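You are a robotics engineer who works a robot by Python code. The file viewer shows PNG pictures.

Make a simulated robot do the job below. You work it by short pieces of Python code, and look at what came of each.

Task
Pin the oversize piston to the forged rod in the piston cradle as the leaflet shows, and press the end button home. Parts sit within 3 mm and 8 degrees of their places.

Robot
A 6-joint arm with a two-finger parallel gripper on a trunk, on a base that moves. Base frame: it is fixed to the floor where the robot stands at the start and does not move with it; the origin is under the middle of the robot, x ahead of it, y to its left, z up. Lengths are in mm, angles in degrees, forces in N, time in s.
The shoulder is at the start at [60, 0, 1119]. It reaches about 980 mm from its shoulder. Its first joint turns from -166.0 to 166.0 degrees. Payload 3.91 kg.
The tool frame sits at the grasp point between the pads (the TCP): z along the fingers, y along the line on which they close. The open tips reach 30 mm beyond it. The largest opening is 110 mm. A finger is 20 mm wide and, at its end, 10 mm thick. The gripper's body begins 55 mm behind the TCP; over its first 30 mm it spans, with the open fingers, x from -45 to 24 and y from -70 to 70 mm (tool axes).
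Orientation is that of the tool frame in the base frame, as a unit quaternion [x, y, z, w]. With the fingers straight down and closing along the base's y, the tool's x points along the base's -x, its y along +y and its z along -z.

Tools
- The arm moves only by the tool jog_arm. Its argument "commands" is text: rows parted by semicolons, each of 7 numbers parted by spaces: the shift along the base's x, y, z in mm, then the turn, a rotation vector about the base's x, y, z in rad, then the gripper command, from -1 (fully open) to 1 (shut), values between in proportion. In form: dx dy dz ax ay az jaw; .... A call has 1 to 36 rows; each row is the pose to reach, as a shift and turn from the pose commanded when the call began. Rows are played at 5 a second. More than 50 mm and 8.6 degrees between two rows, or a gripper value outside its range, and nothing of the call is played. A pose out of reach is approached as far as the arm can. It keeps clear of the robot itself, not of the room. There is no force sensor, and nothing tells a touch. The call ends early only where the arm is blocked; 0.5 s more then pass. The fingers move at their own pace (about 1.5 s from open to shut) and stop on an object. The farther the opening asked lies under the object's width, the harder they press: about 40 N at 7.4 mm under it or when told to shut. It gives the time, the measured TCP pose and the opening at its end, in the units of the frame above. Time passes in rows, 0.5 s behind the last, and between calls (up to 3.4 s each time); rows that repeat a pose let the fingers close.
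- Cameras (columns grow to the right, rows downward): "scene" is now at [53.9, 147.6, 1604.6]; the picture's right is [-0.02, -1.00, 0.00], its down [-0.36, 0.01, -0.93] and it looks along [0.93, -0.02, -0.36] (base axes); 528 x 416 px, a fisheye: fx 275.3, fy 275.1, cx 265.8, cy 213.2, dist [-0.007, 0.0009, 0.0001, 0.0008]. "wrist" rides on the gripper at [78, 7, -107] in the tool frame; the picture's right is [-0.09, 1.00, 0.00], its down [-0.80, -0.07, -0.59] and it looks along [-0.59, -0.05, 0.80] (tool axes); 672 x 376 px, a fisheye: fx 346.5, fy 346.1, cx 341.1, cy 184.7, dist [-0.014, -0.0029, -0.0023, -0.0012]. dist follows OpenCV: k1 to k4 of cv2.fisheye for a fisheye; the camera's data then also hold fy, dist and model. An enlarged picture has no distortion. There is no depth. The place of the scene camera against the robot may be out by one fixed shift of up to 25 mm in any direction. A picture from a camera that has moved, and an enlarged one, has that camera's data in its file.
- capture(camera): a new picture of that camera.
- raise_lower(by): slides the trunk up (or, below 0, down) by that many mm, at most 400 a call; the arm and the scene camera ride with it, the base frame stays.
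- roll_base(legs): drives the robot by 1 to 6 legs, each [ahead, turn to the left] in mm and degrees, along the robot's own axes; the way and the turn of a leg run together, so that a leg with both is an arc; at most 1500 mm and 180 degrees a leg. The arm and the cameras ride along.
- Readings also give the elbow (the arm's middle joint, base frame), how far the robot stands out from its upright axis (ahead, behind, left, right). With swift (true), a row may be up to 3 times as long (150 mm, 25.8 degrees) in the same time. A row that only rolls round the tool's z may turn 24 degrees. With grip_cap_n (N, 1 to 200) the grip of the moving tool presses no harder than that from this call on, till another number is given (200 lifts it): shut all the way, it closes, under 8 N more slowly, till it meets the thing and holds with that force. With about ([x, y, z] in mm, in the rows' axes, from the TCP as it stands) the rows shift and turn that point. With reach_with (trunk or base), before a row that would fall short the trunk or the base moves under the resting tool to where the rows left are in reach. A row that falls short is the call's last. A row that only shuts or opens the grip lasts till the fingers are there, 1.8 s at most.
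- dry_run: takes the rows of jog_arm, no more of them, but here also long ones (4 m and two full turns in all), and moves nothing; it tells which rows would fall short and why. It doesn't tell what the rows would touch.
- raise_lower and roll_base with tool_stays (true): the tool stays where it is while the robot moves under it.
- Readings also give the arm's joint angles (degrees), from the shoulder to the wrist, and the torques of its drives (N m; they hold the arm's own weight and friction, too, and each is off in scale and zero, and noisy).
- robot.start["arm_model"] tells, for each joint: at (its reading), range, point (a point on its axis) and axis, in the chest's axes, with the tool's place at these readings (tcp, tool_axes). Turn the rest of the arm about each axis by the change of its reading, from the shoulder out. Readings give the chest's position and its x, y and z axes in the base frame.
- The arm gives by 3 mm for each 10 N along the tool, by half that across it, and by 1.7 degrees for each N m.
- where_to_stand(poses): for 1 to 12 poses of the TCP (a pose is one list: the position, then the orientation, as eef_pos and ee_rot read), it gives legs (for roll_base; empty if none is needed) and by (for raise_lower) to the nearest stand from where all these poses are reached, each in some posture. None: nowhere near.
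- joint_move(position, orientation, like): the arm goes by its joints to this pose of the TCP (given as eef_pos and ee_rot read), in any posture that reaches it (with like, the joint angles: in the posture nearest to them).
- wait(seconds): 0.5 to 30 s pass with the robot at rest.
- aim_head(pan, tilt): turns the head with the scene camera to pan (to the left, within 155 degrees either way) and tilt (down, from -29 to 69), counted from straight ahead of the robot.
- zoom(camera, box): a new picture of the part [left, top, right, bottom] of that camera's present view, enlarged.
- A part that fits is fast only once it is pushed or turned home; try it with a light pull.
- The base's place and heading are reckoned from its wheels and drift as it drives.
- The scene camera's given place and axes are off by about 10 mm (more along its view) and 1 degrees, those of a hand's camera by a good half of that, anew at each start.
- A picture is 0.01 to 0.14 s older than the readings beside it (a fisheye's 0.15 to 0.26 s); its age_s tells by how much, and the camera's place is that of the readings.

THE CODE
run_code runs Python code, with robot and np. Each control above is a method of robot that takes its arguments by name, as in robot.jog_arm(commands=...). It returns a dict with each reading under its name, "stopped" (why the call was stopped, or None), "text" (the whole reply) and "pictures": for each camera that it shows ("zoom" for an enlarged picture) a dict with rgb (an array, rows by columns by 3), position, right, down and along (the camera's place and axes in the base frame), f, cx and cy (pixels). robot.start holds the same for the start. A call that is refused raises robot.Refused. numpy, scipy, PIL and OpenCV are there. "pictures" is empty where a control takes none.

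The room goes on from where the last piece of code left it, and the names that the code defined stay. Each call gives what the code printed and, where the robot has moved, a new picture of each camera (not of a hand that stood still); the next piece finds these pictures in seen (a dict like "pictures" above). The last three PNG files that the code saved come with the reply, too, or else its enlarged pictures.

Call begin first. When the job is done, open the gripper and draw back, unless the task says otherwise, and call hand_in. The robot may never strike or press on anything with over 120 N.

Request:
begin()

```text
The code runs in /workdir/runs/start0.
clock: 0.0
eef_pos: [358.3, -322.6, 1136.6]
ee_rot: [0.0, 1.0, 0.0, 0.0]
grip_width: 109.7
joint angles: [47.3, 9.9, 0.0, 112.3, 0.0, 57.9, -47.3]
joint torques: [-1.83, -14.72, 0.27, -7.95, -0.15, -0.12, -0.22]
elbow: [130.5, -79.3, 1507.9]
trunk travel left (down, up): [-544.0, 66.0]
robot x, y, heading: [-0.5, 0.5, -0.2]
stands out: [416.0, 260.0, 263.0, 393.0]
chest position: [-0.3, 0.5, 1119.0]
chest axes: [[1.0, 0.0001, -0.0001], [-0.0001, 1.0, 0.0], [0.0001, 0.0, 1.0]]
head pan, tilt: [-1.0, 21.3]
at 0 s; pictures: scene, wrist
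```

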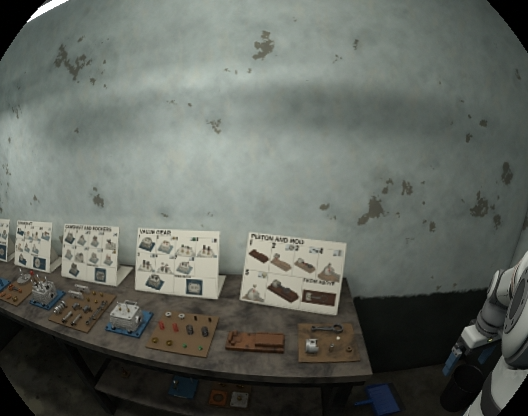

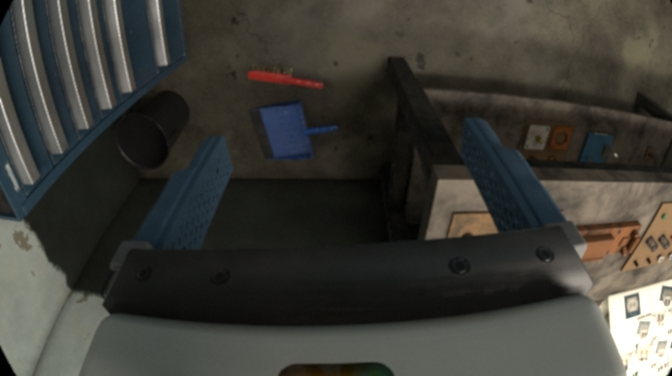

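```python
print(robot.start.keys())
print(robot.start['arm_model'])
from PIL import Image
r=robot.zoom(camera='scene',box=[235,225,355,320])
print(r['text'])
p=r['pictures']['zoom']; print(p['rgb'].shape,{k:v for k,v in p.items() if k!='rgb'})
Image.fromarray(p['rgb']).save('a.png')
r=robot.zoom(camera='scene',box=[215,305,370,375])
Image.fromarray(r['pictures']['zoom']['rgb']).save('b.png')
print({k:v for k,v in robot.start['pictures']['scene'].items() if k!='rgb'})
```

```text
dict_keys(['stopped', 'text', 'clock', 'eef_pos', 'ee_rot', 'grip_width', 'joint angles', 'joint torques', 'elbow', 'trunk travel left (down, up)', 'robot x, y, heading', 'stands out', 'chest position', 'chest axes', 'head pan, tilt', 'pictures', 'arm_model'])
{'at': [47.25, 9.86, 0.0, 112.28, 0.0, 57.85, -47.25], 'range': [[-164.0, 164.0], [-84.0, 118.0], [0.0, 0.0], [2.0, 147.0], [-164.0, 164.0], [-115.0, 115.0], [-172.0, 172.0]], 'point': [[59.9, 0.0, -159.8], [59.9, 0.0, 0.2], [73.9, -15.1, 118.4], [131.7, -77.6, 387.8], [213.4, -166.0, 356.8], [358.0, -322.5, 222.9], [358.0, -322.5, 152.9]], 'axis': [[0.0001, 0.0, -1.0], [0.7343, 0.6788, 0.0], [0.0, 0.0, 0.0], [0.7343, 0.6788, 0.0], [0.5748, -0.6218, -0.532], [0.7343, 0.6788, 0.0], [0.0001, -0.0001, -1.0]], 'slides': [False, False, False, False, False, False, False], 'tcp': [358.0, -322.5, 17.9], 'tool_axes': [[-1.0, 0.0, -0.0001], [0.0, 1.0, -0.0001], [0.0001, -0.0001, -1.0]]}
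4.05 times; it has an f, cx and cy of its own
(528, 528, 3) {'position': array([  53.9,  147.6, 1604.6]), 'right': array([-0.018 , -0.9998,  0.    ]), 'down': array([-0.3628,  0.0065, -0.9319]), 'along': array([ 0.9317, -0.0167, -0.3628]), 'f': 1114.0, 'cx': 131.9, 'cy': 2.4, 'age_s': 0.224}
{'position': array([  53.9,  147.6, 1604.6]), 'right': array([-0.018 , -0.9998,  0.    ]), 'down': array([-0.3628,  0.0065, -0.9319]), 'along': array([ 0.9317, -0.0167, -0.3628]), 'f': 275.3, 'cx': 265.8, 'cy': 213.2, 'fy': 275.1, 'dist': array([-0.007 ,  0.0009,  0.0001,  0.0008]), 'model': 'fisheye', 'age_s': 0.224}
at 0 s; pictures: a.png, b.png
```

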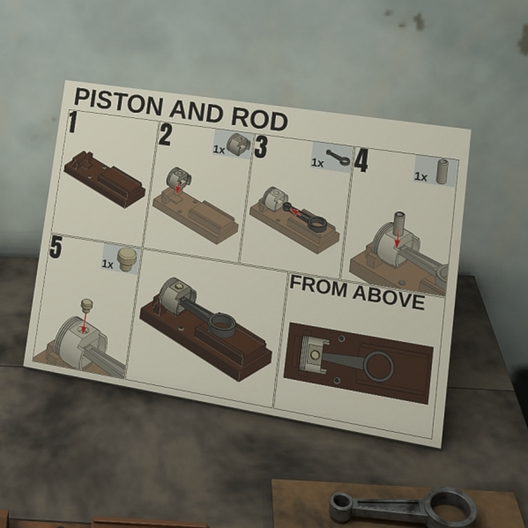

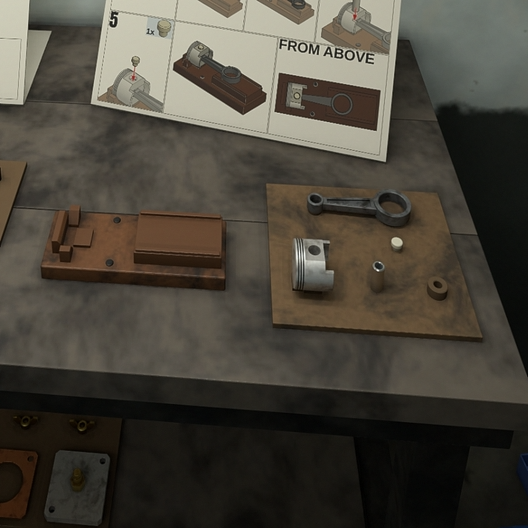

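```python
def Z(cam,box,name,scale=1):
    r=robot.zoom(camera=cam,box=box)
    p=r['pictures']['zoom']
    im=Image.fromarray(p['rgb'])
    if scale!=1: im=im.resize((int(im.width*scale),int(im.height*scale)),Image.LANCZOS)
    im.save(name)
    return p
Z('scene',[240,235,300,305],'a.png',1.8)
Z('scene',[285,240,350,312],'b.png',1.8)
Z('scene',[295,315,365,368],'c.png',1.8)
```

```text
at 0 s; pictures: a.png, b.png, c.png
```

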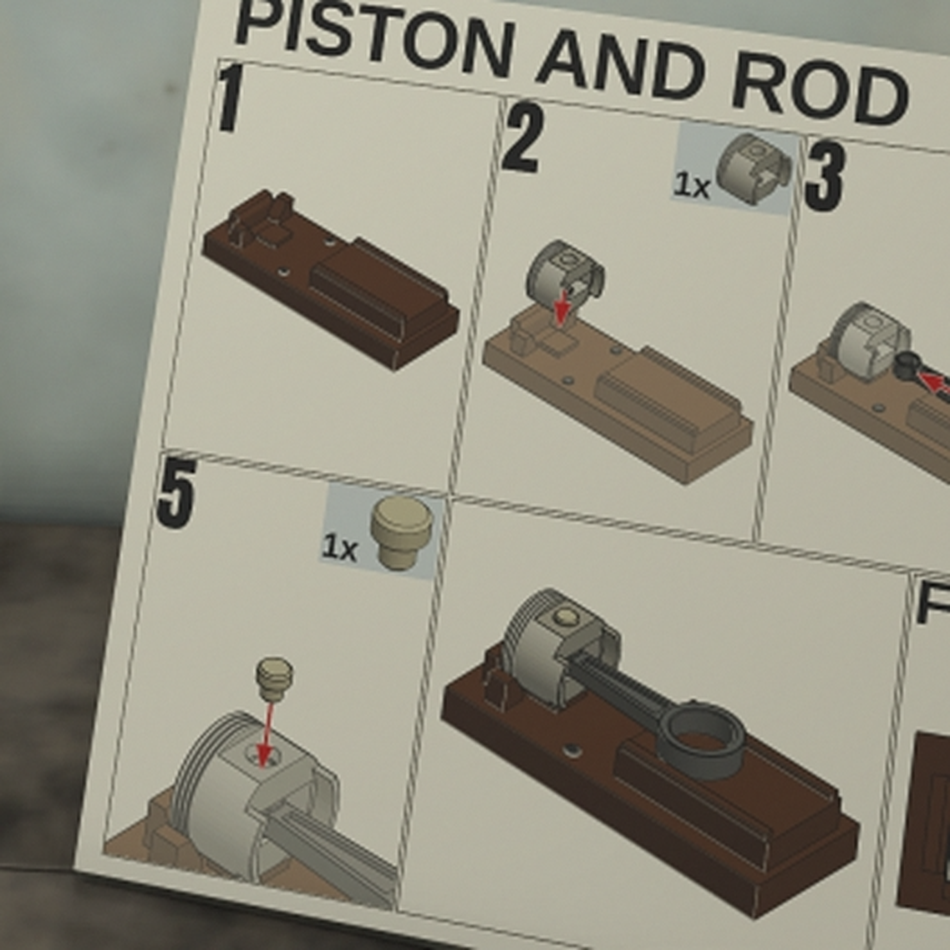

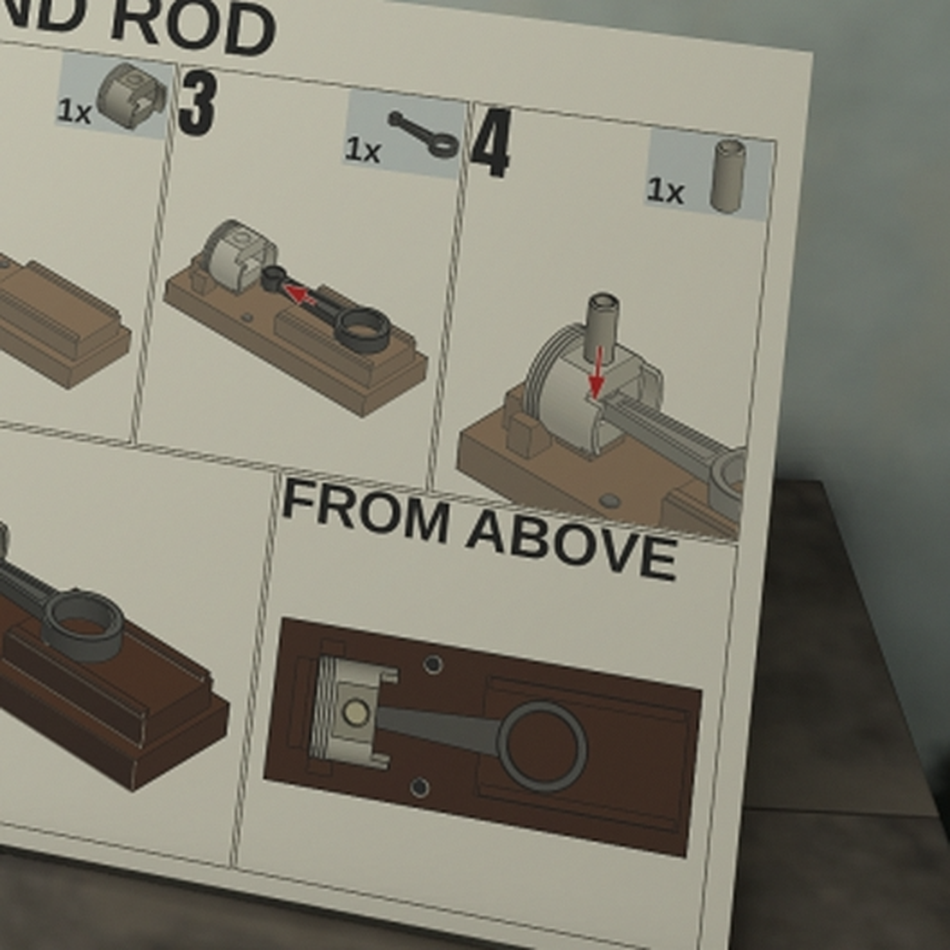

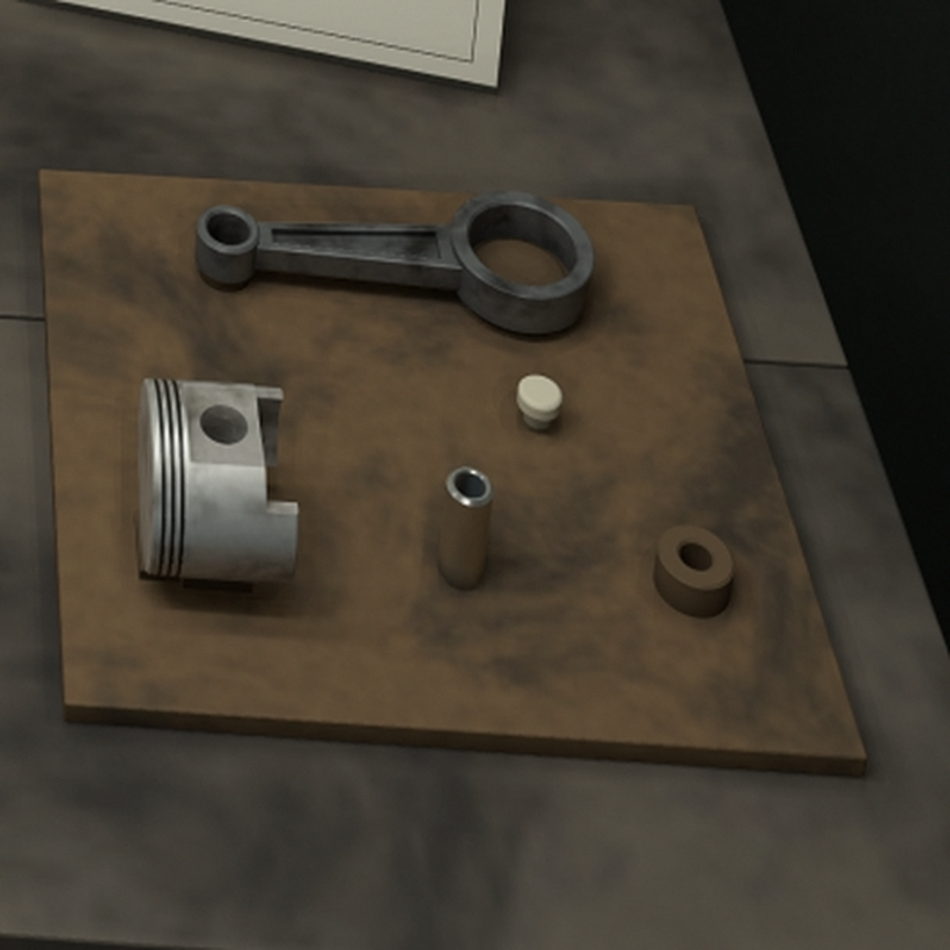

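```python
import cv2
from scipy.spatial.transform import Rotation as Rot
np.set_printoptions(precision=2,suppress=True,linewidth=160)
def ray(p,u,v):
    fy=p.get('fy',p['f'])
    x=(u-p['cx'])/p['f']; y=(v-p['cy'])/fy
    if p.get('model')=='fisheye':
        td=np.hypot(x,y); k=p['dist']; t=td
        for i in range(20):
            t=td/(1+k[0]*t**2+k[1]*t**4+k[2]*t**6+k[3]*t**8)
        s=np.sin(t)/max(td,1e-9)
        d=x*s*p['right']+y*s*p['down']+np.cos(t)*p['along']
    else:
        d=x*p['right']+y*p['down']+p['along']
    return np.array(p['position'],float),d/np.linalg.norm(d)
def proj(p,X):
    X=np.array(X,float)-p['position']
    x,y,z=X@p['right'],X@p['down'],X@p['along']
    fy=p.get('fy',p['f'])
    if p.get('model')=='fisheye':
        r=np.hypot(x,y); t=np.arctan2(r,z); k=p['dist']
        td=t*(1+k[0]*t**2+k[1]*t**4+k[2]*t**6+k[3]*t**8)
        return np.stack([p['cx']+p['f']*td*x/r,p['cy']+fy*td*y/r],-1)
    return np.stack([p['cx']+p['f']*x/z,p['cy']+fy*y/z],-1)
def onz(p,u,v,z):
    o,d=ray(p,u,v); return o+d*(z-o[2])/d[2]
def tri(rays):
    A=np.zeros((3,3));b=np.zeros(3)
    for o,d in rays:
        M=np.eye(3)-np.outer(d,d);A+=M;b+=M@o
    X=np.linalg.solve(A,b)
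    return X,[round(float(np.linalg.norm(np.cross(X-o,d))),2) for o,d in rays]
S0=robot.start['pictures']['scene'];W0=robot.start['pictures']['wrist']
print(tri([ray(S0,366,374),ray(W0,437,178)]))
print(tri([ray(S0,298,361),ray(W0,489,212)]),tri([ray(S0,360,362),ray(W0,452,212)]))
r=robot.aim_head(pan=0,tilt=55)
print(r['text'])
```

```text
(array([ 575.89, -198.31,  828.39]), [9.22, 9.22])
(array([811.14,  -5.46, 649.49]), [16.4, 16.4]) (array([ 610.89, -178.98,  863.2 ]), [12.36, 12.36])
clock: 1.4
eef_pos: [358.2, -322.6, 1136.6]
ee_rot: [0.0, 1.0, 0.0, 0.0]
grip_width: 109.7
joint angles: [47.3, 9.9, 0.0, 112.3, 0.0, 57.9, -47.3]
joint torques: [-2.08, -14.43, 0.13, -8.02, -0.14, -0.15, -0.17]
elbow: [130.5, -79.3, 1507.9]
trunk travel left (down, up): [-544.0, 66.0]
robot x, y, heading: [-0.5, 0.5, -0.2]
stands out: [416.0, 260.0, 263.0, 393.0]
chest position: [-0.3, 0.5, 1119.0]
chest axes: [[1.0, 0.0001, -0.0001], [-0.0001, 1.0, 0.0], [0.0001, 0.0, 1.0]]
head pan, tilt: [-0.1, 55.0]
at 1 s; pictures: scene, wrist
```

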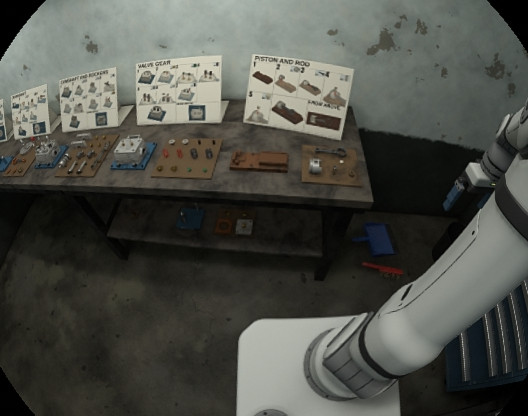

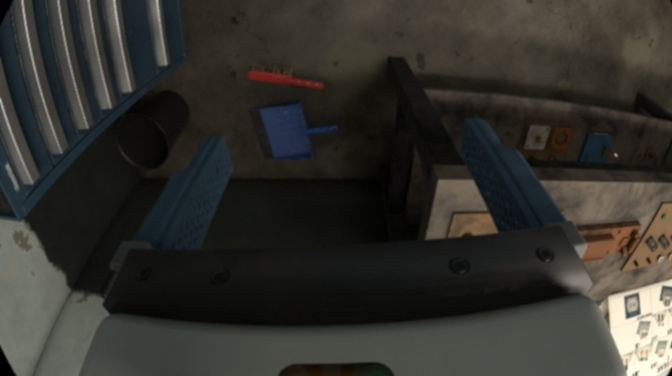

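```python
S1=seen['scene']
for n,(u,v) in dict(corner=(372,202),edgeL=(150,192),piston=(315,167),cradleL=(232,165),cradleR=(287,167),rod=(335,152),leaf=(340,139),leafL=(243,123)).items():
    print(n,onz(S1,u,v,830))
print(robot.where_to_stand(poses=[[700,-100,880,0,1,0,0],[700,200,880,0,1,0,0],[800,-130,880,0,1,0,0]]))
```

```text
corner [ 559.42 -212.29  830.  ]
edgeL [605.38 559.99 830.  ]
piston [718.08 -29.6  830.  ]
cradleL [727.27 272.01 830.  ]
cradleR [716.07  72.93 830.  ]
rod [ 803.55 -119.92  830.  ]
leaf [ 885.82 -156.27  830.  ]
leafL [985.17 246.58 830.  ]
{'stopped': None, 'text': 'legs: [[150.0, 0.0]]\nby: 0.0', 'legs': [[150.0, 0.0]], 'by': 0.0, 'pictures': {}}
at 1 s; pictures: scene, wrist
```

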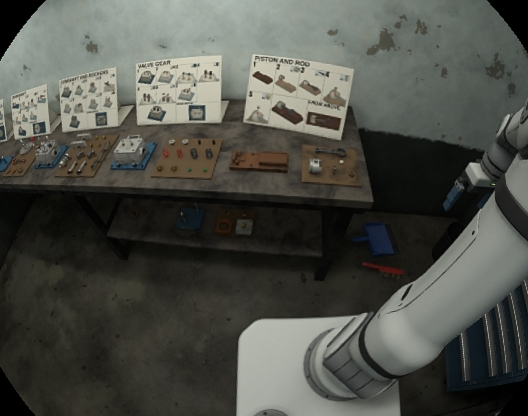

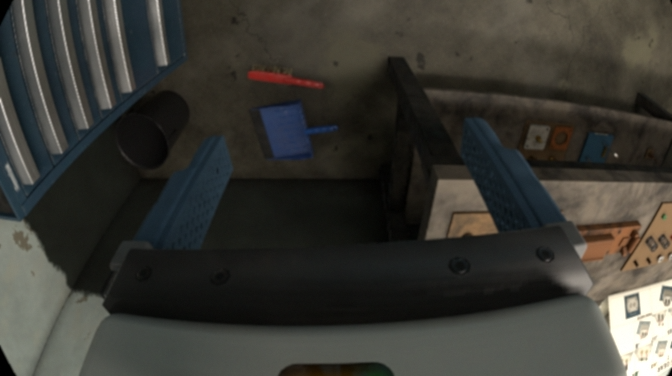

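```python
import pickle
st={'last':r,'jaw':-1.0}
def upd(r):
    if 'eef_pos' in r: st['last']=r
    return r
def pose():
    r=st['last']; return np.array(r['eef_pos'],float),Rot.from_quat(r['ee_rot'])
def brief(r):
    P=np.array(r['eef_pos']);R=Rot.from_quat(r['ee_rot'])
    e=(R*Rot.from_quat([0,1,0,0]).inv()).as_rotvec(degrees=True)
    print('t',r['clock'],'P',P,'rv',e,'w',r['grip_width'],'stop',r['stopped'],'tq',r['joint torques'])
def jawfor(w): return float(np.clip(1-2*w/110,-1,1))
def jog(rows,**kw):
    s='; '.join(' '.join('%.4f'%v for v in row) for row in rows)
    r=upd(robot.jog_arm(commands=s,**kw)); st['jaw']=rows[-1][6]
    return r
def rel(d=(0,0,0),rv=(0,0,0),jaw=None,step=30,astep=6,hold=0,quiet=False,**kw):
    d=np.array(d,float);rv=np.array(rv,float)
    if jaw is None: jaw=st['jaw']
    n=int(max(1,np.ceil(np.linalg.norm(d)/step),np.ceil(np.linalg.norm(rv)/astep)))
    rows=[list(d*(i+1)/n)+list(np.radians(rv)*(i+1)/n)+[jaw] for i in range(n)]
    rows+= [rows[-1]]*hold
    assert len(rows)<=36
    r=jog(rows,**kw)
    if not quiet: brief(r)
    return r
DOWN=Rot.from_quat([0,1,0,0])
def ori(yaw=0,tilt=0,roll=0):
    # yaw about base z; tilt about the tool's y (as yawed): positive tips the fingers toward tool +x
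    return Rot.from_euler('z',yaw,degrees=True)*DOWN*Rot.from_euler('y',tilt,degrees=True)*Rot.from_euler('x',roll,degrees=True)
def goto(P,R=None,**kw):
    P0,R0=pose()
    rv=(0,0,0) if R is None else (R*R0.inv()).as_rotvec(degrees=True)
    return rel(np.array(P,float)-P0,rv,**kw)
r=goto([380,-60,1136],ori(0))
print(r['text'])
```

```text
t 3.6 P [ 382.4  -59.8 1135.9] rv [-0.23  0.    0.  ] w 109.7 stop None tq [-1.47, -8.0, 0.16, -8.08, -0.14, 0.05, -0.13]
clock: 3.6
eef_pos: [382.4, -59.8, 1135.9]
ee_rot: [0.0, 1.0, -0.002, 0.0]
grip_width: 109.7
joint angles: [10.4, -5.2, 0.0, 130.0, -0.2, 55.2, -10.3]
joint torques: [-1.47, -8.0, 0.16, -8.08, -0.14, 0.05, -0.13]
elbow: [61.4, 2.8, 1522.2]
joints allow a turn about the tool's z of: [180.0, -160.0]
trunk travel left (down, up): [-544.0, 66.0]
robot x, y, heading: [-0.5, 0.5, -0.2]
stands out: [432.0, 260.0, 263.0, 263.0]
chest position: [-0.3, 0.4, 1119.0]
chest axes: [[1.0, 0.0001, -0.0001], [-0.0001, 1.0, 0.0001], [0.0001, -0.0001, 1.0]]
head pan, tilt: [-0.1, 55.0]
at 4 s; pictures: scene, wrist
```

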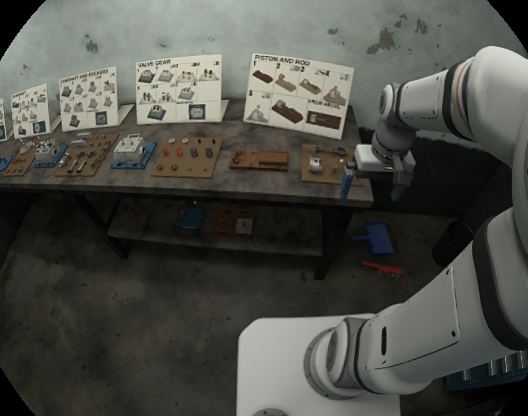

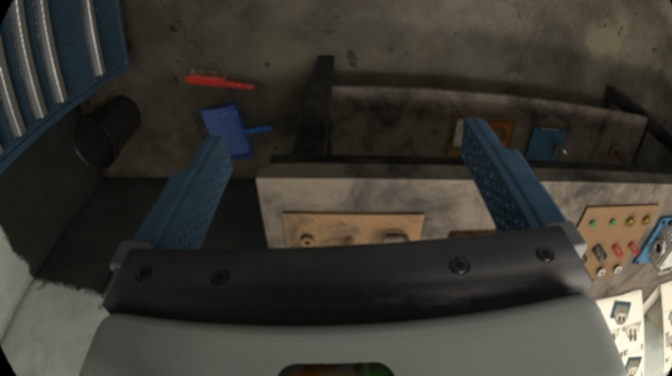

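```python
W1=seen['wrist']
print(tri([ray(W0,437,178),ray(W1,257,178)]))
print(tri([ray(W0,452,212),ray(W1,283,211)]))
print(onz(S1,255,319,959),onz(S1,255,319,900))
r=upd(robot.roll_base(legs=[[170,0]]))
print(r['text'])
```

```text
(array([ 578.74, -200.68,  838.96]), [0.62, 0.62])
(array([ 640.46, -172.3 ,  845.77]), [2.03, 2.03])
[151.21 172.4  959.  ] [164.76 174.71 900.  ]
clock: 5.6
eef_pos: [548.5, -60.4, 1135.8]
ee_rot: [0.0, 1.0, 0.001, 0.001]
grip_width: 109.7
joint angles: [10.6, -5.2, 0.0, 130.0, 0.0, 55.3, -10.6]
joint torques: [-1.72, -7.87, -0.07, -8.03, -0.15, -0.12, -0.2]
elbow: [226.9, -0.6, 1521.0]
trunk travel left (down, up): [-544.0, 66.0]
robot x, y, heading: [169.4, -1.7, -0.1]
stands out: [432.0, 260.0, 263.0, 263.0]
chest position: [168.3, -0.5, 1118.3]
chest axes: [[1.0, 0.0, 0.0003], [0.0, 1.0, 0.0], [-0.0003, 0.0, 1.0]]
head pan, tilt: [-0.1, 55.0]
at 6 s; pictures: scene, wrist
```

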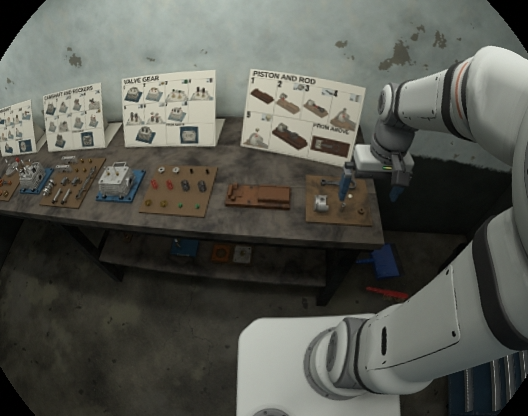

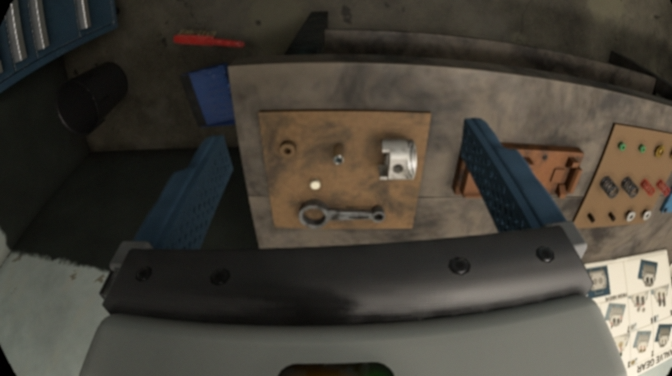

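```python
import time
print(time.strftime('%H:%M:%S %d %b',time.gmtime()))
r=goto([660,-70,1000],ori(0))
w=r['pictures']['wrist'];print({k:v for k,v in w.items() if k!='rgb'})
p=Z('wrist',[200,10,480,245],'a.png');print(p['rgb'].shape,{k:v for k,v in p.items() if k!='rgb'})
```

```text
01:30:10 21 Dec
t 7.3 P [ 661.   -69.2 1000.8] rv [0.11 0.   0.  ] w 109.7 stop None tq [-1.9, -17.43, 0.35, -6.24, -0.14, -0.14, -0.13]
Traceback (most recent call last):
  File "code7", line 5, in <module>
    w=r['pictures']['wrist'];print({k:v for k,v in w.items() if k!='rgb'})
      ~~~~~~~~~~~~~^^^^^^^^^
KeyError: 'wrist'
at 7 s; pictures: scene, wrist
```

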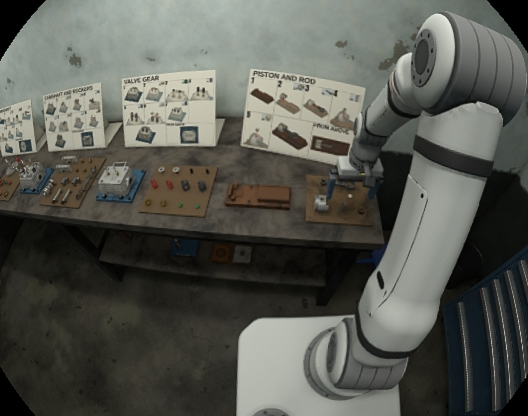

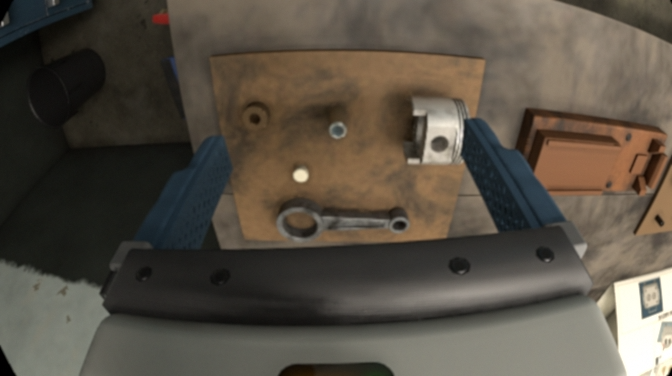

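```python
c=robot.capture(camera='wrist');print(c['text'],c.keys())
w=c['pictures']['wrist'];print({k:v for k,v in w.items() if k!='rgb'})
p=Z('wrist',[200,10,480,245],'a.png');print(p['rgb'].shape,{k:v for k,v in p.items() if k!='rgb'})
p=Z('wrist',[390,85,480,175],'b.png',2);print(p['rgb'].shape,{k:v for k,v in p.items() if k!='rgb'})
P,R=pose();print(R.inv().apply(w['position']-P),R.inv().apply(w['right']),R.inv().apply(w['down']),R.inv().apply(w['along']))
```

```text
taken dict_keys(['stopped', 'text', 'taken', 'pictures'])
{'position': array([ 584. ,  -61.1, 1107.5]), 'right': array([ 0.09,  1.  , -0.  ]), 'down': array([ 0.8 , -0.07,  0.59]), 'along': array([ 0.59, -0.05, -0.81]), 'f': 346.5, 'cx': 341.1, 'cy': 184.7, 'fy': 346.1, 'dist': array([-0.01, -0.  , -0.  , -0.  ]), 'model': 'fisheye', 'age_s': 0.175}
(672, 672, 3) {'position': array([ 584. ,  -61.1, 1107.5]), 'right': array([ 0.09,  1.  , -0.  ]), 'down': array([ 0.8 , -0.07,  0.59]), 'along': array([ 0.59, -0.05, -0.81]), 'f': 705.8, 'cx': 338.9, 'cy': 479.8, 'age_s': 0.175}
(672, 672, 3) {'position': array([ 584. ,  -61.1, 1107.5]), 'right': array([ 0.09,  1.  , -0.  ]), 'down': array([ 0.8 , -0.07,  0.59]), 'along': array([ 0.59, -0.05, -0.81]), 'f': 2265.3, 'cx': -322.0, 'cy': 725.0, 'age_s': 0.175}
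[  77.      8.31 -106.68] [-0.09  1.    0.  ] [-0.8  -0.07 -0.59] [-0.59 -0.05  0.8 ]
at 7 s; pictures: a.png, b.png
```

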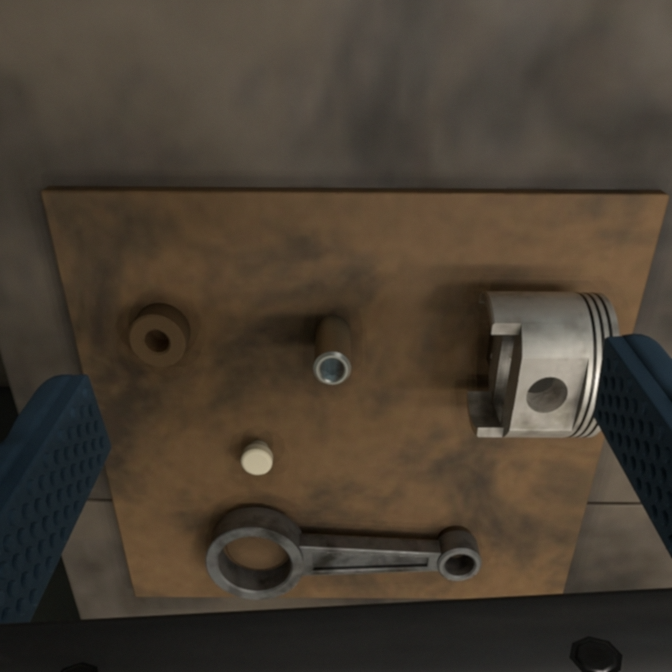

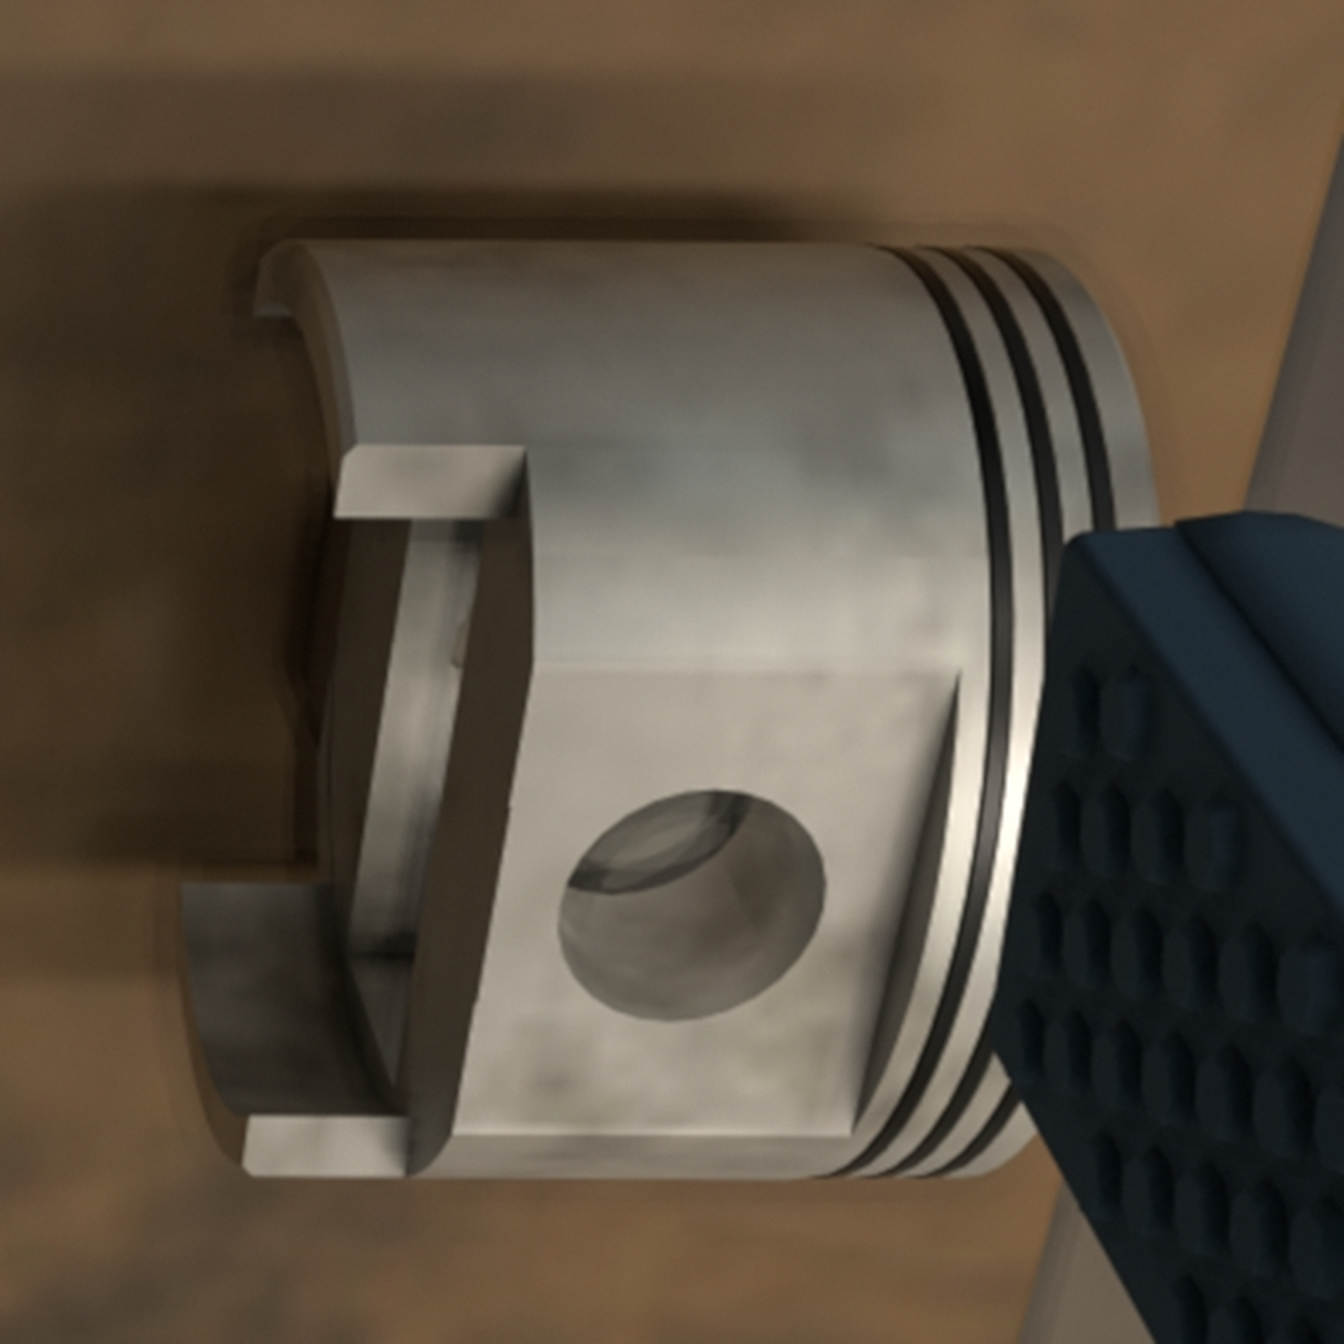

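```python
V={}
def settle():
    return upd(robot.wait(seconds=0.5))
def snap(name,boxes=([200,5,480,250],)):
    r=settle(); P,R=pose()
    full=robot.capture(camera='wrist')['pictures']['wrist']
    zs=[robot.zoom(camera='wrist',box=list(b))['pictures']['zoom'] for b in boxes]
    V[name]=dict(P=P,R=R,full=full,z=zs,w=r['grip_width'],q=r['joint angles'])
    Rc=np.stack([full['right'],full['down'],full['along']],1)
    print(name,P,(R*DOWN.inv()).as_rotvec(degrees=True),'cam in tool',R.inv().apply(full['position']-P),Rot.from_matrix(R.inv().as_matrix()@Rc).as_rotvec(degrees=True))
    return V[name]
def sheet(ims,name,cols=2,size=None):
    ims=[Image.fromarray(i) if isinstance(i,np.ndarray) else i for i in ims]
    if size: ims=[i.resize((size,int(size*i.height/i.width)),Image.LANCZOS) for i in ims]
    w=max(i.width for i in ims);h=max(i.height for i in ims);rows=-(-len(ims)//cols)
    S=Image.new('RGB',(w*cols,h*rows))
    for k,i in enumerate(ims): S.paste(i,((k%cols)*w,(k//cols)*h))
    S.save(name)
QUAD=([200,5,480,250],[215,5,345,135],[335,5,465,135],[215,120,345,250],[335,120,465,250])
snap('t0',QUAD)
goto([690,-110,990],ori(45));snap('t1',QUAD)
goto([740,-120,990],ori(90));snap('t2',QUAD)
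goto([700,-70,980],ori(0));snap('t3',QUAD)
goto([690,-30,990],ori(-45));snap('t4',QUAD)
goto([740,-20,990],ori(-90));snap('t5',QUAD)
sheet([V[k]['z'][0]['rgb'] for k in ['t1','t2','t3','t4']],'a.png')
sheet([V[k]['z'][0]['rgb'] for k in ['t5']],'b.png',1)
```

```text
t0 [ 660.8  -69.1 1001.1] [ 0.11 -0.11  0.  ] cam in tool [  76.79    8.31 -106.74] [-27.37 -30.18  91.46]
t 9.7 P [ 689.9 -112.2  988.3] rv [-0.12  0.35 45.03] w 109.7 stop None tq [-1.9, -20.15, 0.21, -6.39, -0.31, -0.11, -0.12]
t1 [ 689.7 -112.2  988.5] [-0.24  0.35 44.92] cam in tool [  75.93    6.32 -106.97] [-27.81 -30.28  91.49]
t 12.4 P [ 740.1 -118.2  989.6] rv [-0.   -0.25 90.08] w 109.7 stop None tq [-1.72, -21.63, 0.17, -7.86, -0.3, -0.15, -0.15]
t2 [ 740.6 -118.2  989.8] [ 0.   -0.25 90.  ] cam in tool [  77.1     6.2  -107.74] [-27.75 -30.27  91.41]
t 16.5 P [699.5 -70.1 981. ] rv [ 0.   -0.23 -0.11] w 109.7 stop None tq [-2.21, -20.22, 0.12, -6.16, -0.12, 0.04, -0.21]
t3 [699.3 -70.1 981.2] [ 0.   -0.23  0.  ] cam in tool [  76.47    6.8  -107.81] [-27.59 -30.16  91.58]
t 19.0 P [692.1 -29.7 989. ] rv [  0.     0.12 -45.18] w 109.7 stop None tq [-1.35, -18.32, 0.17, -6.3, -0.12, -0.15, -0.15]
t4 [691.3 -29.9 989. ] [  0.12   0.12 -45.18] cam in tool [  78.3     7.44 -106.59] [-27.68 -30.21  91.3 ]
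t 21.6 P [738.2 -19.7 991.1] rv [  0.     0.   -89.51] w 109.7 stop None tq [-1.45, -21.13, 0.17, -7.15, -0.15, -0.03, -0.22]
t5 [738.5 -19.9 990.7] [  0.     0.   -89.51] cam in tool [  77.73    8.56 -107.5 ] [-27.35 -30.14  91.46]
at 22 s; pictures: scene, wrist, a.png, b.png
```

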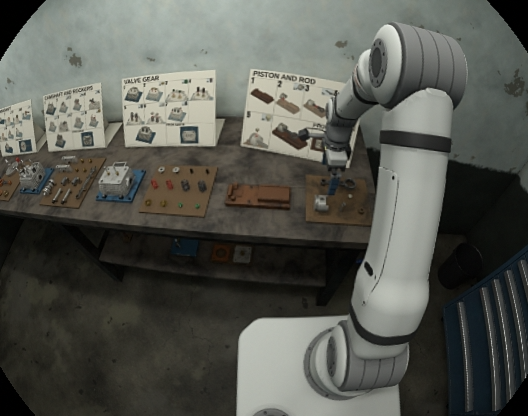

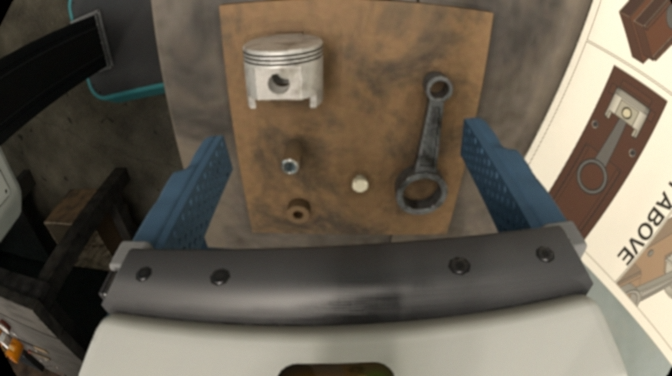

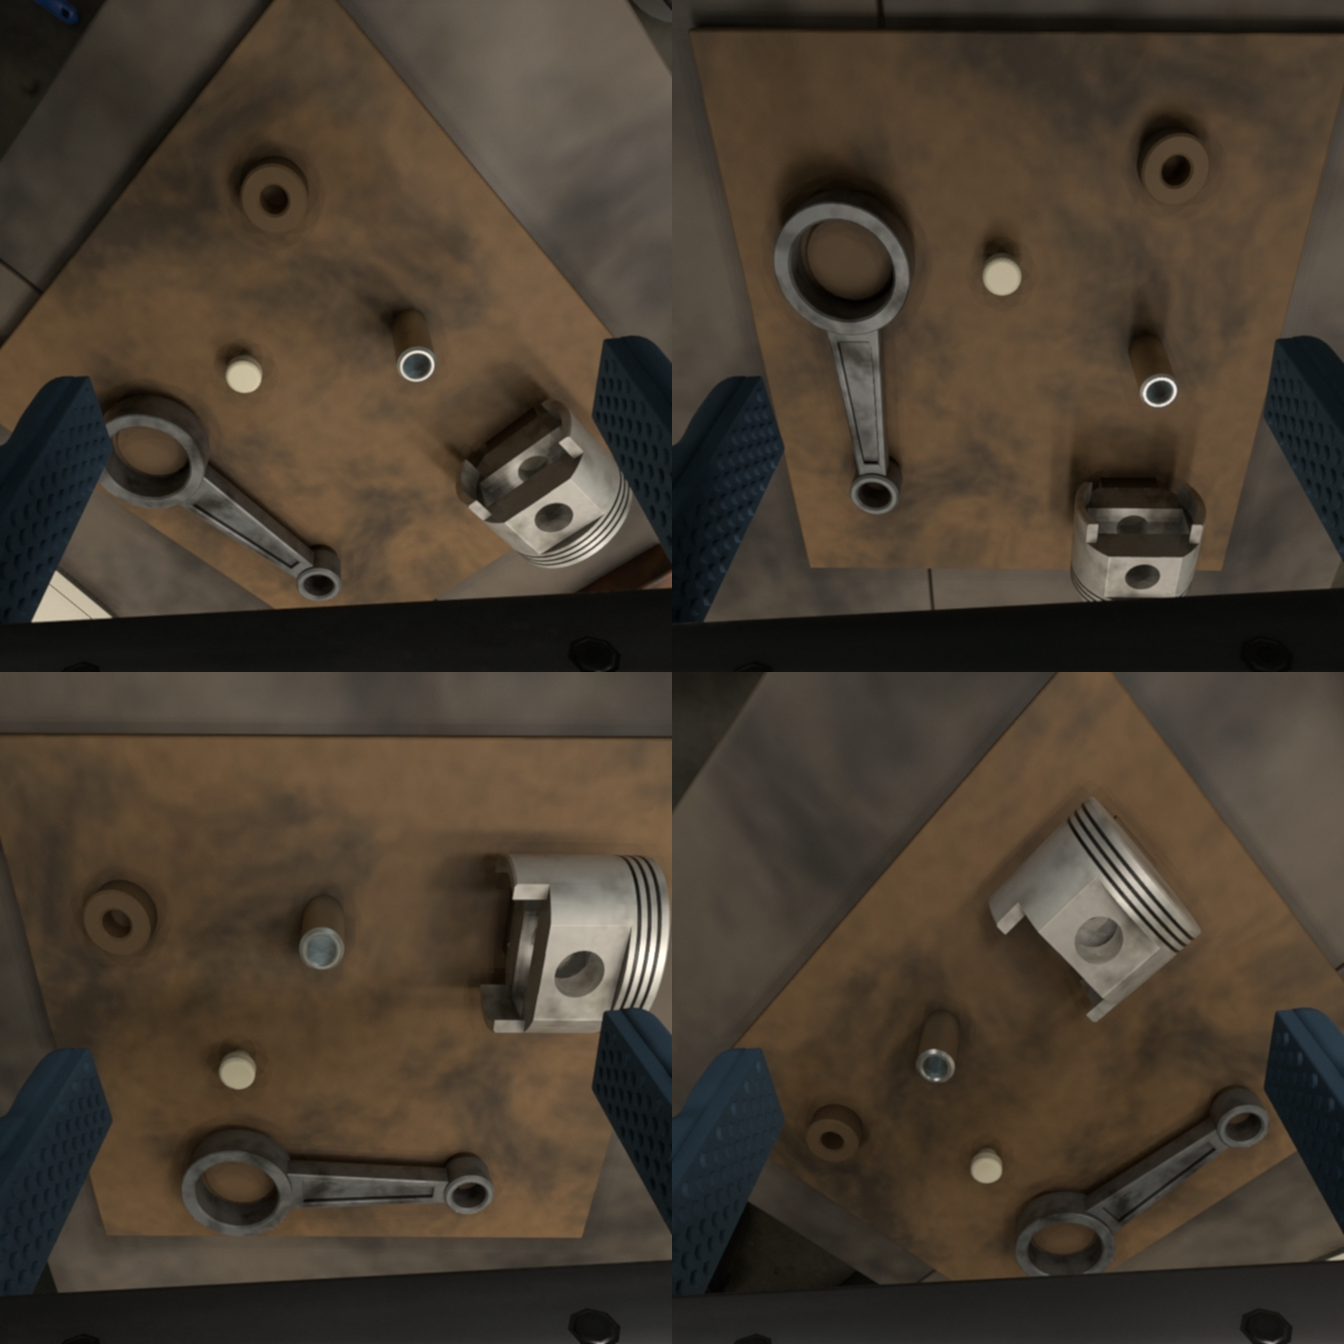

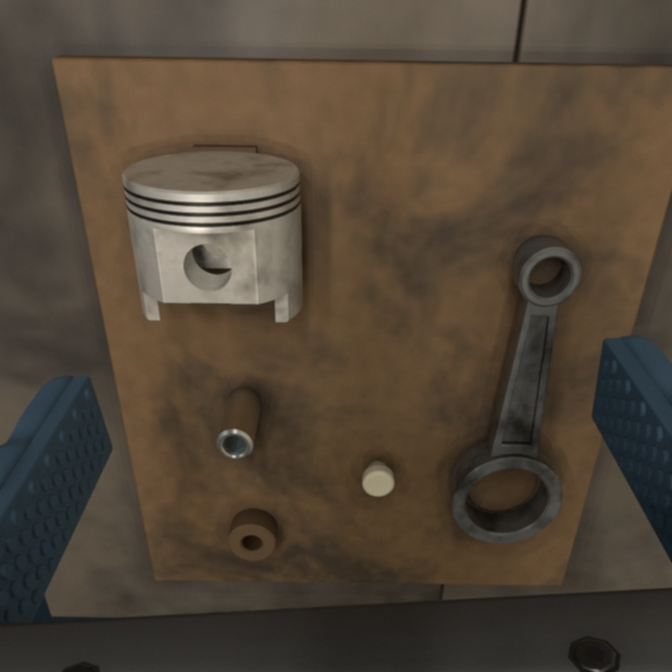

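```python
from scipy.optimize import least_squares
obs={
't0':dict(ring=(157,340),pin=(332,368),btn=(257,461),big=(255,561),small=(460,564),bore=(547,395),cA=(42,190),cB=(668,194),cC=(563,597),cD=(134,597)),
't1':dict(ring=(274,199),pin=(416,365),btn=(244,376),big=(152,459),small=(319,583),bore=(553,517)),
't2':dict(ring=(1176-672,171),pin=(1158-672,391),btn=(1002-672,276),big=(842-672,269),small=(875-672,493),bore=(1143-672,576),cD=(691-672,29),cC=(810-672,567),cB=(1221-672,570)),
't3':dict(ring=(117,923-672),pin=(321,948-672),btn=(237,1072-672),big=(236,1188-672),small=(469,1193-672),bore=(580,973-672),cD=(105,1233-672),cC=(582,1237-672)),
't4':dict(ring=(832-672,1139-672),pin=(935-672,1066-672),btn=(987-672,1168-672),small=(1243-672,1123-672),bore=(1099-672,939-672)),
't5':dict(ring=(252,542),pin=(235,443),btn=(378,482),big=(507,499),small=(550,276),bore=(208,267),cB=(54,58),cA=(155,579),cD=(563,585)),
}
def camR(p): return np.stack([p['right'],p['down'],p['along']],1)
def withpose(p,pos,Rm):
    q=dict(p);q['position']=pos;q['right']=Rm[:,0];q['down']=Rm[:,1];q['along']=Rm[:,2];return q
def orth(M):
    u,s,vt=np.linalg.svd(M);return u@vt
names=sorted({k for o in obs.values() for k in o})
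X0={n:tri([ray(V[v]['z'][0],*o[n]) for v,o in obs.items() if n in o]) for n in names}
for n in names: print(n,X0[n])
tc0=np.mean([V[v]['R'].inv().apply(V[v]['full']['position']-V[v]['P']) for v in V],0)
Rc0=Rot.from_matrix([V[v]['R'].inv().as_matrix()@orth(camR(V[v]['full'])) for v in V]).mean()
print(tc0,Rc0.as_matrix())
def cam(v,p,he,mode):
    if mode=='cam':
        Rm=orth(camR(p));pos=p['position']
    else:
        Rm=(v['R']*Rc0).as_matrix();pos=v['P']+v['R'].apply(tc0)
    return withpose(p,pos+Rm@he[:3],Rm@Rot.from_rotvec(he[3:6],degrees=True).as_matrix())
for mode in ['cam','eef']:
    def res(x):
        out=[]
        for v,o in obs.items():
            c=cam(V[v],V[v]['z'][0],x[:6],mode)
            for n,uv in o.items():
                i=names.index(n);out+=list(proj(c,x[6+3*i:9+3*i])-uv)
        return np.array(out+list(x[:3]/5)+list(x[3:6]/0.6))
    s=least_squares(res,np.r_[np.zeros(6),np.concatenate([X0[n][0] for n in names])])
    print(mode,s.x[:6],np.sqrt(np.mean(s.fun**2)))
    for i,n in enumerate(names): print('  ',n,s.x[6+3*i:9+3*i])
```

```text
big (array([ 797.09, -119.02,  873.86]), [0.93, 1.76, 0.65, 1.42, 2.81])
bore (array([702.66,  -5.02, 907.55]), [1.32, 0.16, 1.34, 0.32, 0.03, 2.14])
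btn (array([ 746.41, -110.57,  869.04]), [0.88, 0.46, 1.32, 0.6, 0.57, 2.04])
cA (array([ 638.36, -169.51,  855.56]), [1.71, 1.71])
cB (array([657.6 ,  43.69, 857.44]), [1.39, 1.39, 2.52])
cC (array([850.25,  27.31, 857.41]), [1.54, 1.29, 1.18])
cD (array([ 830.55, -187.04,  857.8 ]), [0.72, 2.38, 1.09, 2.7])
pin (array([696.38, -74.56, 889.74]), [1.18, 0.1, 0.96, 0.74, 0.16, 1.98])
ring (array([ 690.16, -138.95,  868.58]), [0.99, 0.36, 1.23, 0.53, 0.54, 2.32])
small (array([805.69, -27.42, 874.84]), [1.63, 0.58, 1.53, 0.31, 0.73, 2.22])
[  77.05    7.27 -107.22] [[-0.09 -0.8  -0.59]
 [ 1.   -0.07 -0.05]
 [ 0.   -0.59  0.8 ]]
cam [ 3.   -3.78  2.37  0.49 -1.    0.59] 1.4909206032716982
   big [ 797.88 -122.07  862.47]
   bore [703.04  -3.54 897.17]
   btn [ 745.75 -112.58  857.76]
   cA [ 633.13 -171.16  843.92]
   cB [657.45  47.57 844.6 ]
   cC [855.45  26.69 844.29]
   cD [ 830.38 -192.27  845.87]
   pin [695.18 -74.71 879.23]
   ring [ 687.49 -140.63  857.77]
   small [808.41 -28.48 862.69]
eef [ 0.95  5.7  -4.53  0.48 -0.62  0.09] 1.5505995062589302
   big [ 795.9  -120.92  880.37]
   bore [702.52  -6.79 914.1 ]
   btn [ 745.23 -112.27  875.78]
   cA [ 636.49 -169.75  863.81]
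   cB [657.94  42.24 863.46]
   cC [851.39  24.95 861.75]
   cD [ 828.26 -188.52  864.86]
   pin [695.71 -75.98 896.53]
   ring [ 689.01 -140.12  875.55]
   small [804.95 -30.01 880.79]
at 22 s; pictures: none, as the robot has not moved
```

```python
def lookpose(C,R,d,uv=(340,130)):
    pc=dict(V['t0']['full']);pc=withpose(pc,np.zeros(3),Rc0.as_matrix())
    _,dr=ray(pc,*uv)
    return np.array(C,float)-R.apply(tc0+d*dr)
C=[745,-70,865]
plan=[(-90,25,0,250),(-90,-15,0,300),(-60,10,20,260),(-30,10,-20,270),(0,25,0,250),(0,-20,0,330),(0,10,22,260),(0,10,-22,260),(40,20,0,250),(70,10,20,270),(90,25,0,250),(90,-15,0,300),(100,10,-20,270)]
for y,t,ro,d in plan:
    R=ori(y,t,ro);P=lookpose(C,R,d)
    pts=np.array([[0,55,30],[0,-55,30],[78,7,-107],[0,100,-90],[0,-100,-90],[0,0,-200]])
    w=R.apply(pts)+P
    print((y,t,ro),P,'minz',w[:,2].min().round(),'maxx',w[:,0].max().round())
```

```text
(-90, 25, 0) [748.81 -84.31 984.8 ] minz 958.0 maxx 849.0
(-90, -15, 0) [ 751.03   29.69 1002.9 ] minz 974.0 maxx 851.0
(-60, 10, 20) [774.19 -28.08 985.2 ] minz 939.0 maxx 887.0
(-30, 10, -20) [703.57 -93.26 997.22] minz 951.0 maxx 753.0
(0, 25, 0) [759.31 -66.19 984.8 ] minz 958.0 maxx 844.0
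(0, -20, 0) [ 611.63  -62.64 1013.99] minz 986.0 maxx 622.0
(0, 10, 22) [723.   -19.79 983.54] minz 936.0 maxx 755.0
(0, 10, -22) [ 723.55 -112.32  986.68] minz 939.0 maxx 756.0
(40, 20, 0) [745.47 -64.63 985.6 ] minz 957.0 maxx 833.0
(70, 10, 20) [689.82 -76.31 994.05] minz 948.0 maxx 756.0
(90, 25, 0) [741.19 -55.69 984.8 ] minz 958.0 maxx 841.0
(90, -15, 0) [ 738.97 -169.69 1002.9 ] minz 974.0 maxx 839.0
(100, 10, -20) [789.45 -86.78 997.22] minz 951.0 maxx 911.0
at 22 s; pictures: none, as the robot has not moved
```

```python
S2=seen['scene']
print('leaf TR',tri([ray(S1,354,69),ray(S2,366,86),ray(S0,347,243)]),'BR',onz(S2,351,166,840),'BL',onz(S2,241,146,840))
for k,(y,t,ro,d) in enumerate(plan[:-1]):
    if k==2: ro=12
    R=ori(y,t,ro);P=lookpose(C,R,d+15)
    r=goto(P,R,quiet=True)
    if r['stopped']: print(r['text']);break
    snap('u%d'%k,QUAD)
sheet([V['u%d'%k]['z'][0]['rgb'] for k in range(12) if 'u%d'%k in V],'a.png',4,400)
```

```text
leaf TR (array([1094.69, -226.11, 1061.11]), [3.29, 6.22, 5.78]) BR [ 886.65 -164.98  840.  ] BL [988.83 244.18 840.  ]
u0 [ 749.2  -84.6 1000. ] [ 19.61  19.48 -88.7 ] cam in tool [  77.95    8.25 -107.24] [-27.35 -30.2   91.56]
u1 [ 753.4   40.1 1012.1] [-11.74 -11.74 -89.6 ] cam in tool [  78.27    6.94 -107.74] [-27.57 -30.17  91.46]
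u2 [ 761.4  -31.3 1003.9] [ -5.77  15.38 -58.39] cam in tool [  77.86    7.45 -107.8 ] [-27.54 -30.12  91.43]
u3 [ 695.8  -92.9 1012.3] [ 22.18   4.32 -31.29] cam in tool [  77.68    7.38 -106.98] [-27.59 -30.29  91.38]
u4 [ 759.7  -65.5 1000.5] [-0.23 24.96 -0.23] cam in tool [  77.29    6.9  -108.89] [-27.62 -30.03  91.44]
u5 [ 600.8  -60.5 1023.7] [  0.12 -19.7    0.12] cam in tool [  77.15    6.27 -106.95] [-27.67 -30.06  91.48]
u6 [719.  -15.2 994.8] [-22.05   9.81   1.96] cam in tool [  77.58    6.42 -107.91] [-27.6  -30.08  91.56]
u7 [ 717.2 -118.5 1001.8] [22.16  9.69 -2.08] cam in tool [  76.19    7.2  -107.3 ] [-27.59 -30.08  91.41]
u8 [ 745.3  -66.  1000.8] [-7.05 19.16 39.62] cam in tool [  76.18    8.13 -107.74] [-27.47 -30.11  91.56]
u9 [ 684.2  -78.2 1008.3] [-23.77  -3.33  70.94] cam in tool [  77.63    7.88 -106.2 ] [-27.71 -30.15  91.51]
u10 [739.1 -54.8 999.1] [-19.73  19.35  88.53] cam in tool [  76.65    7.16 -107.88] [-27.56 -30.08  91.49]
u11 [ 738.5 -180.6 1013.2] [ 11.87 -12.    89.59] cam in tool [  77.1     5.82 -109.44] [-27.54 -30.17  91.58]
at 50 s; pictures: scene, wrist, a.png
```

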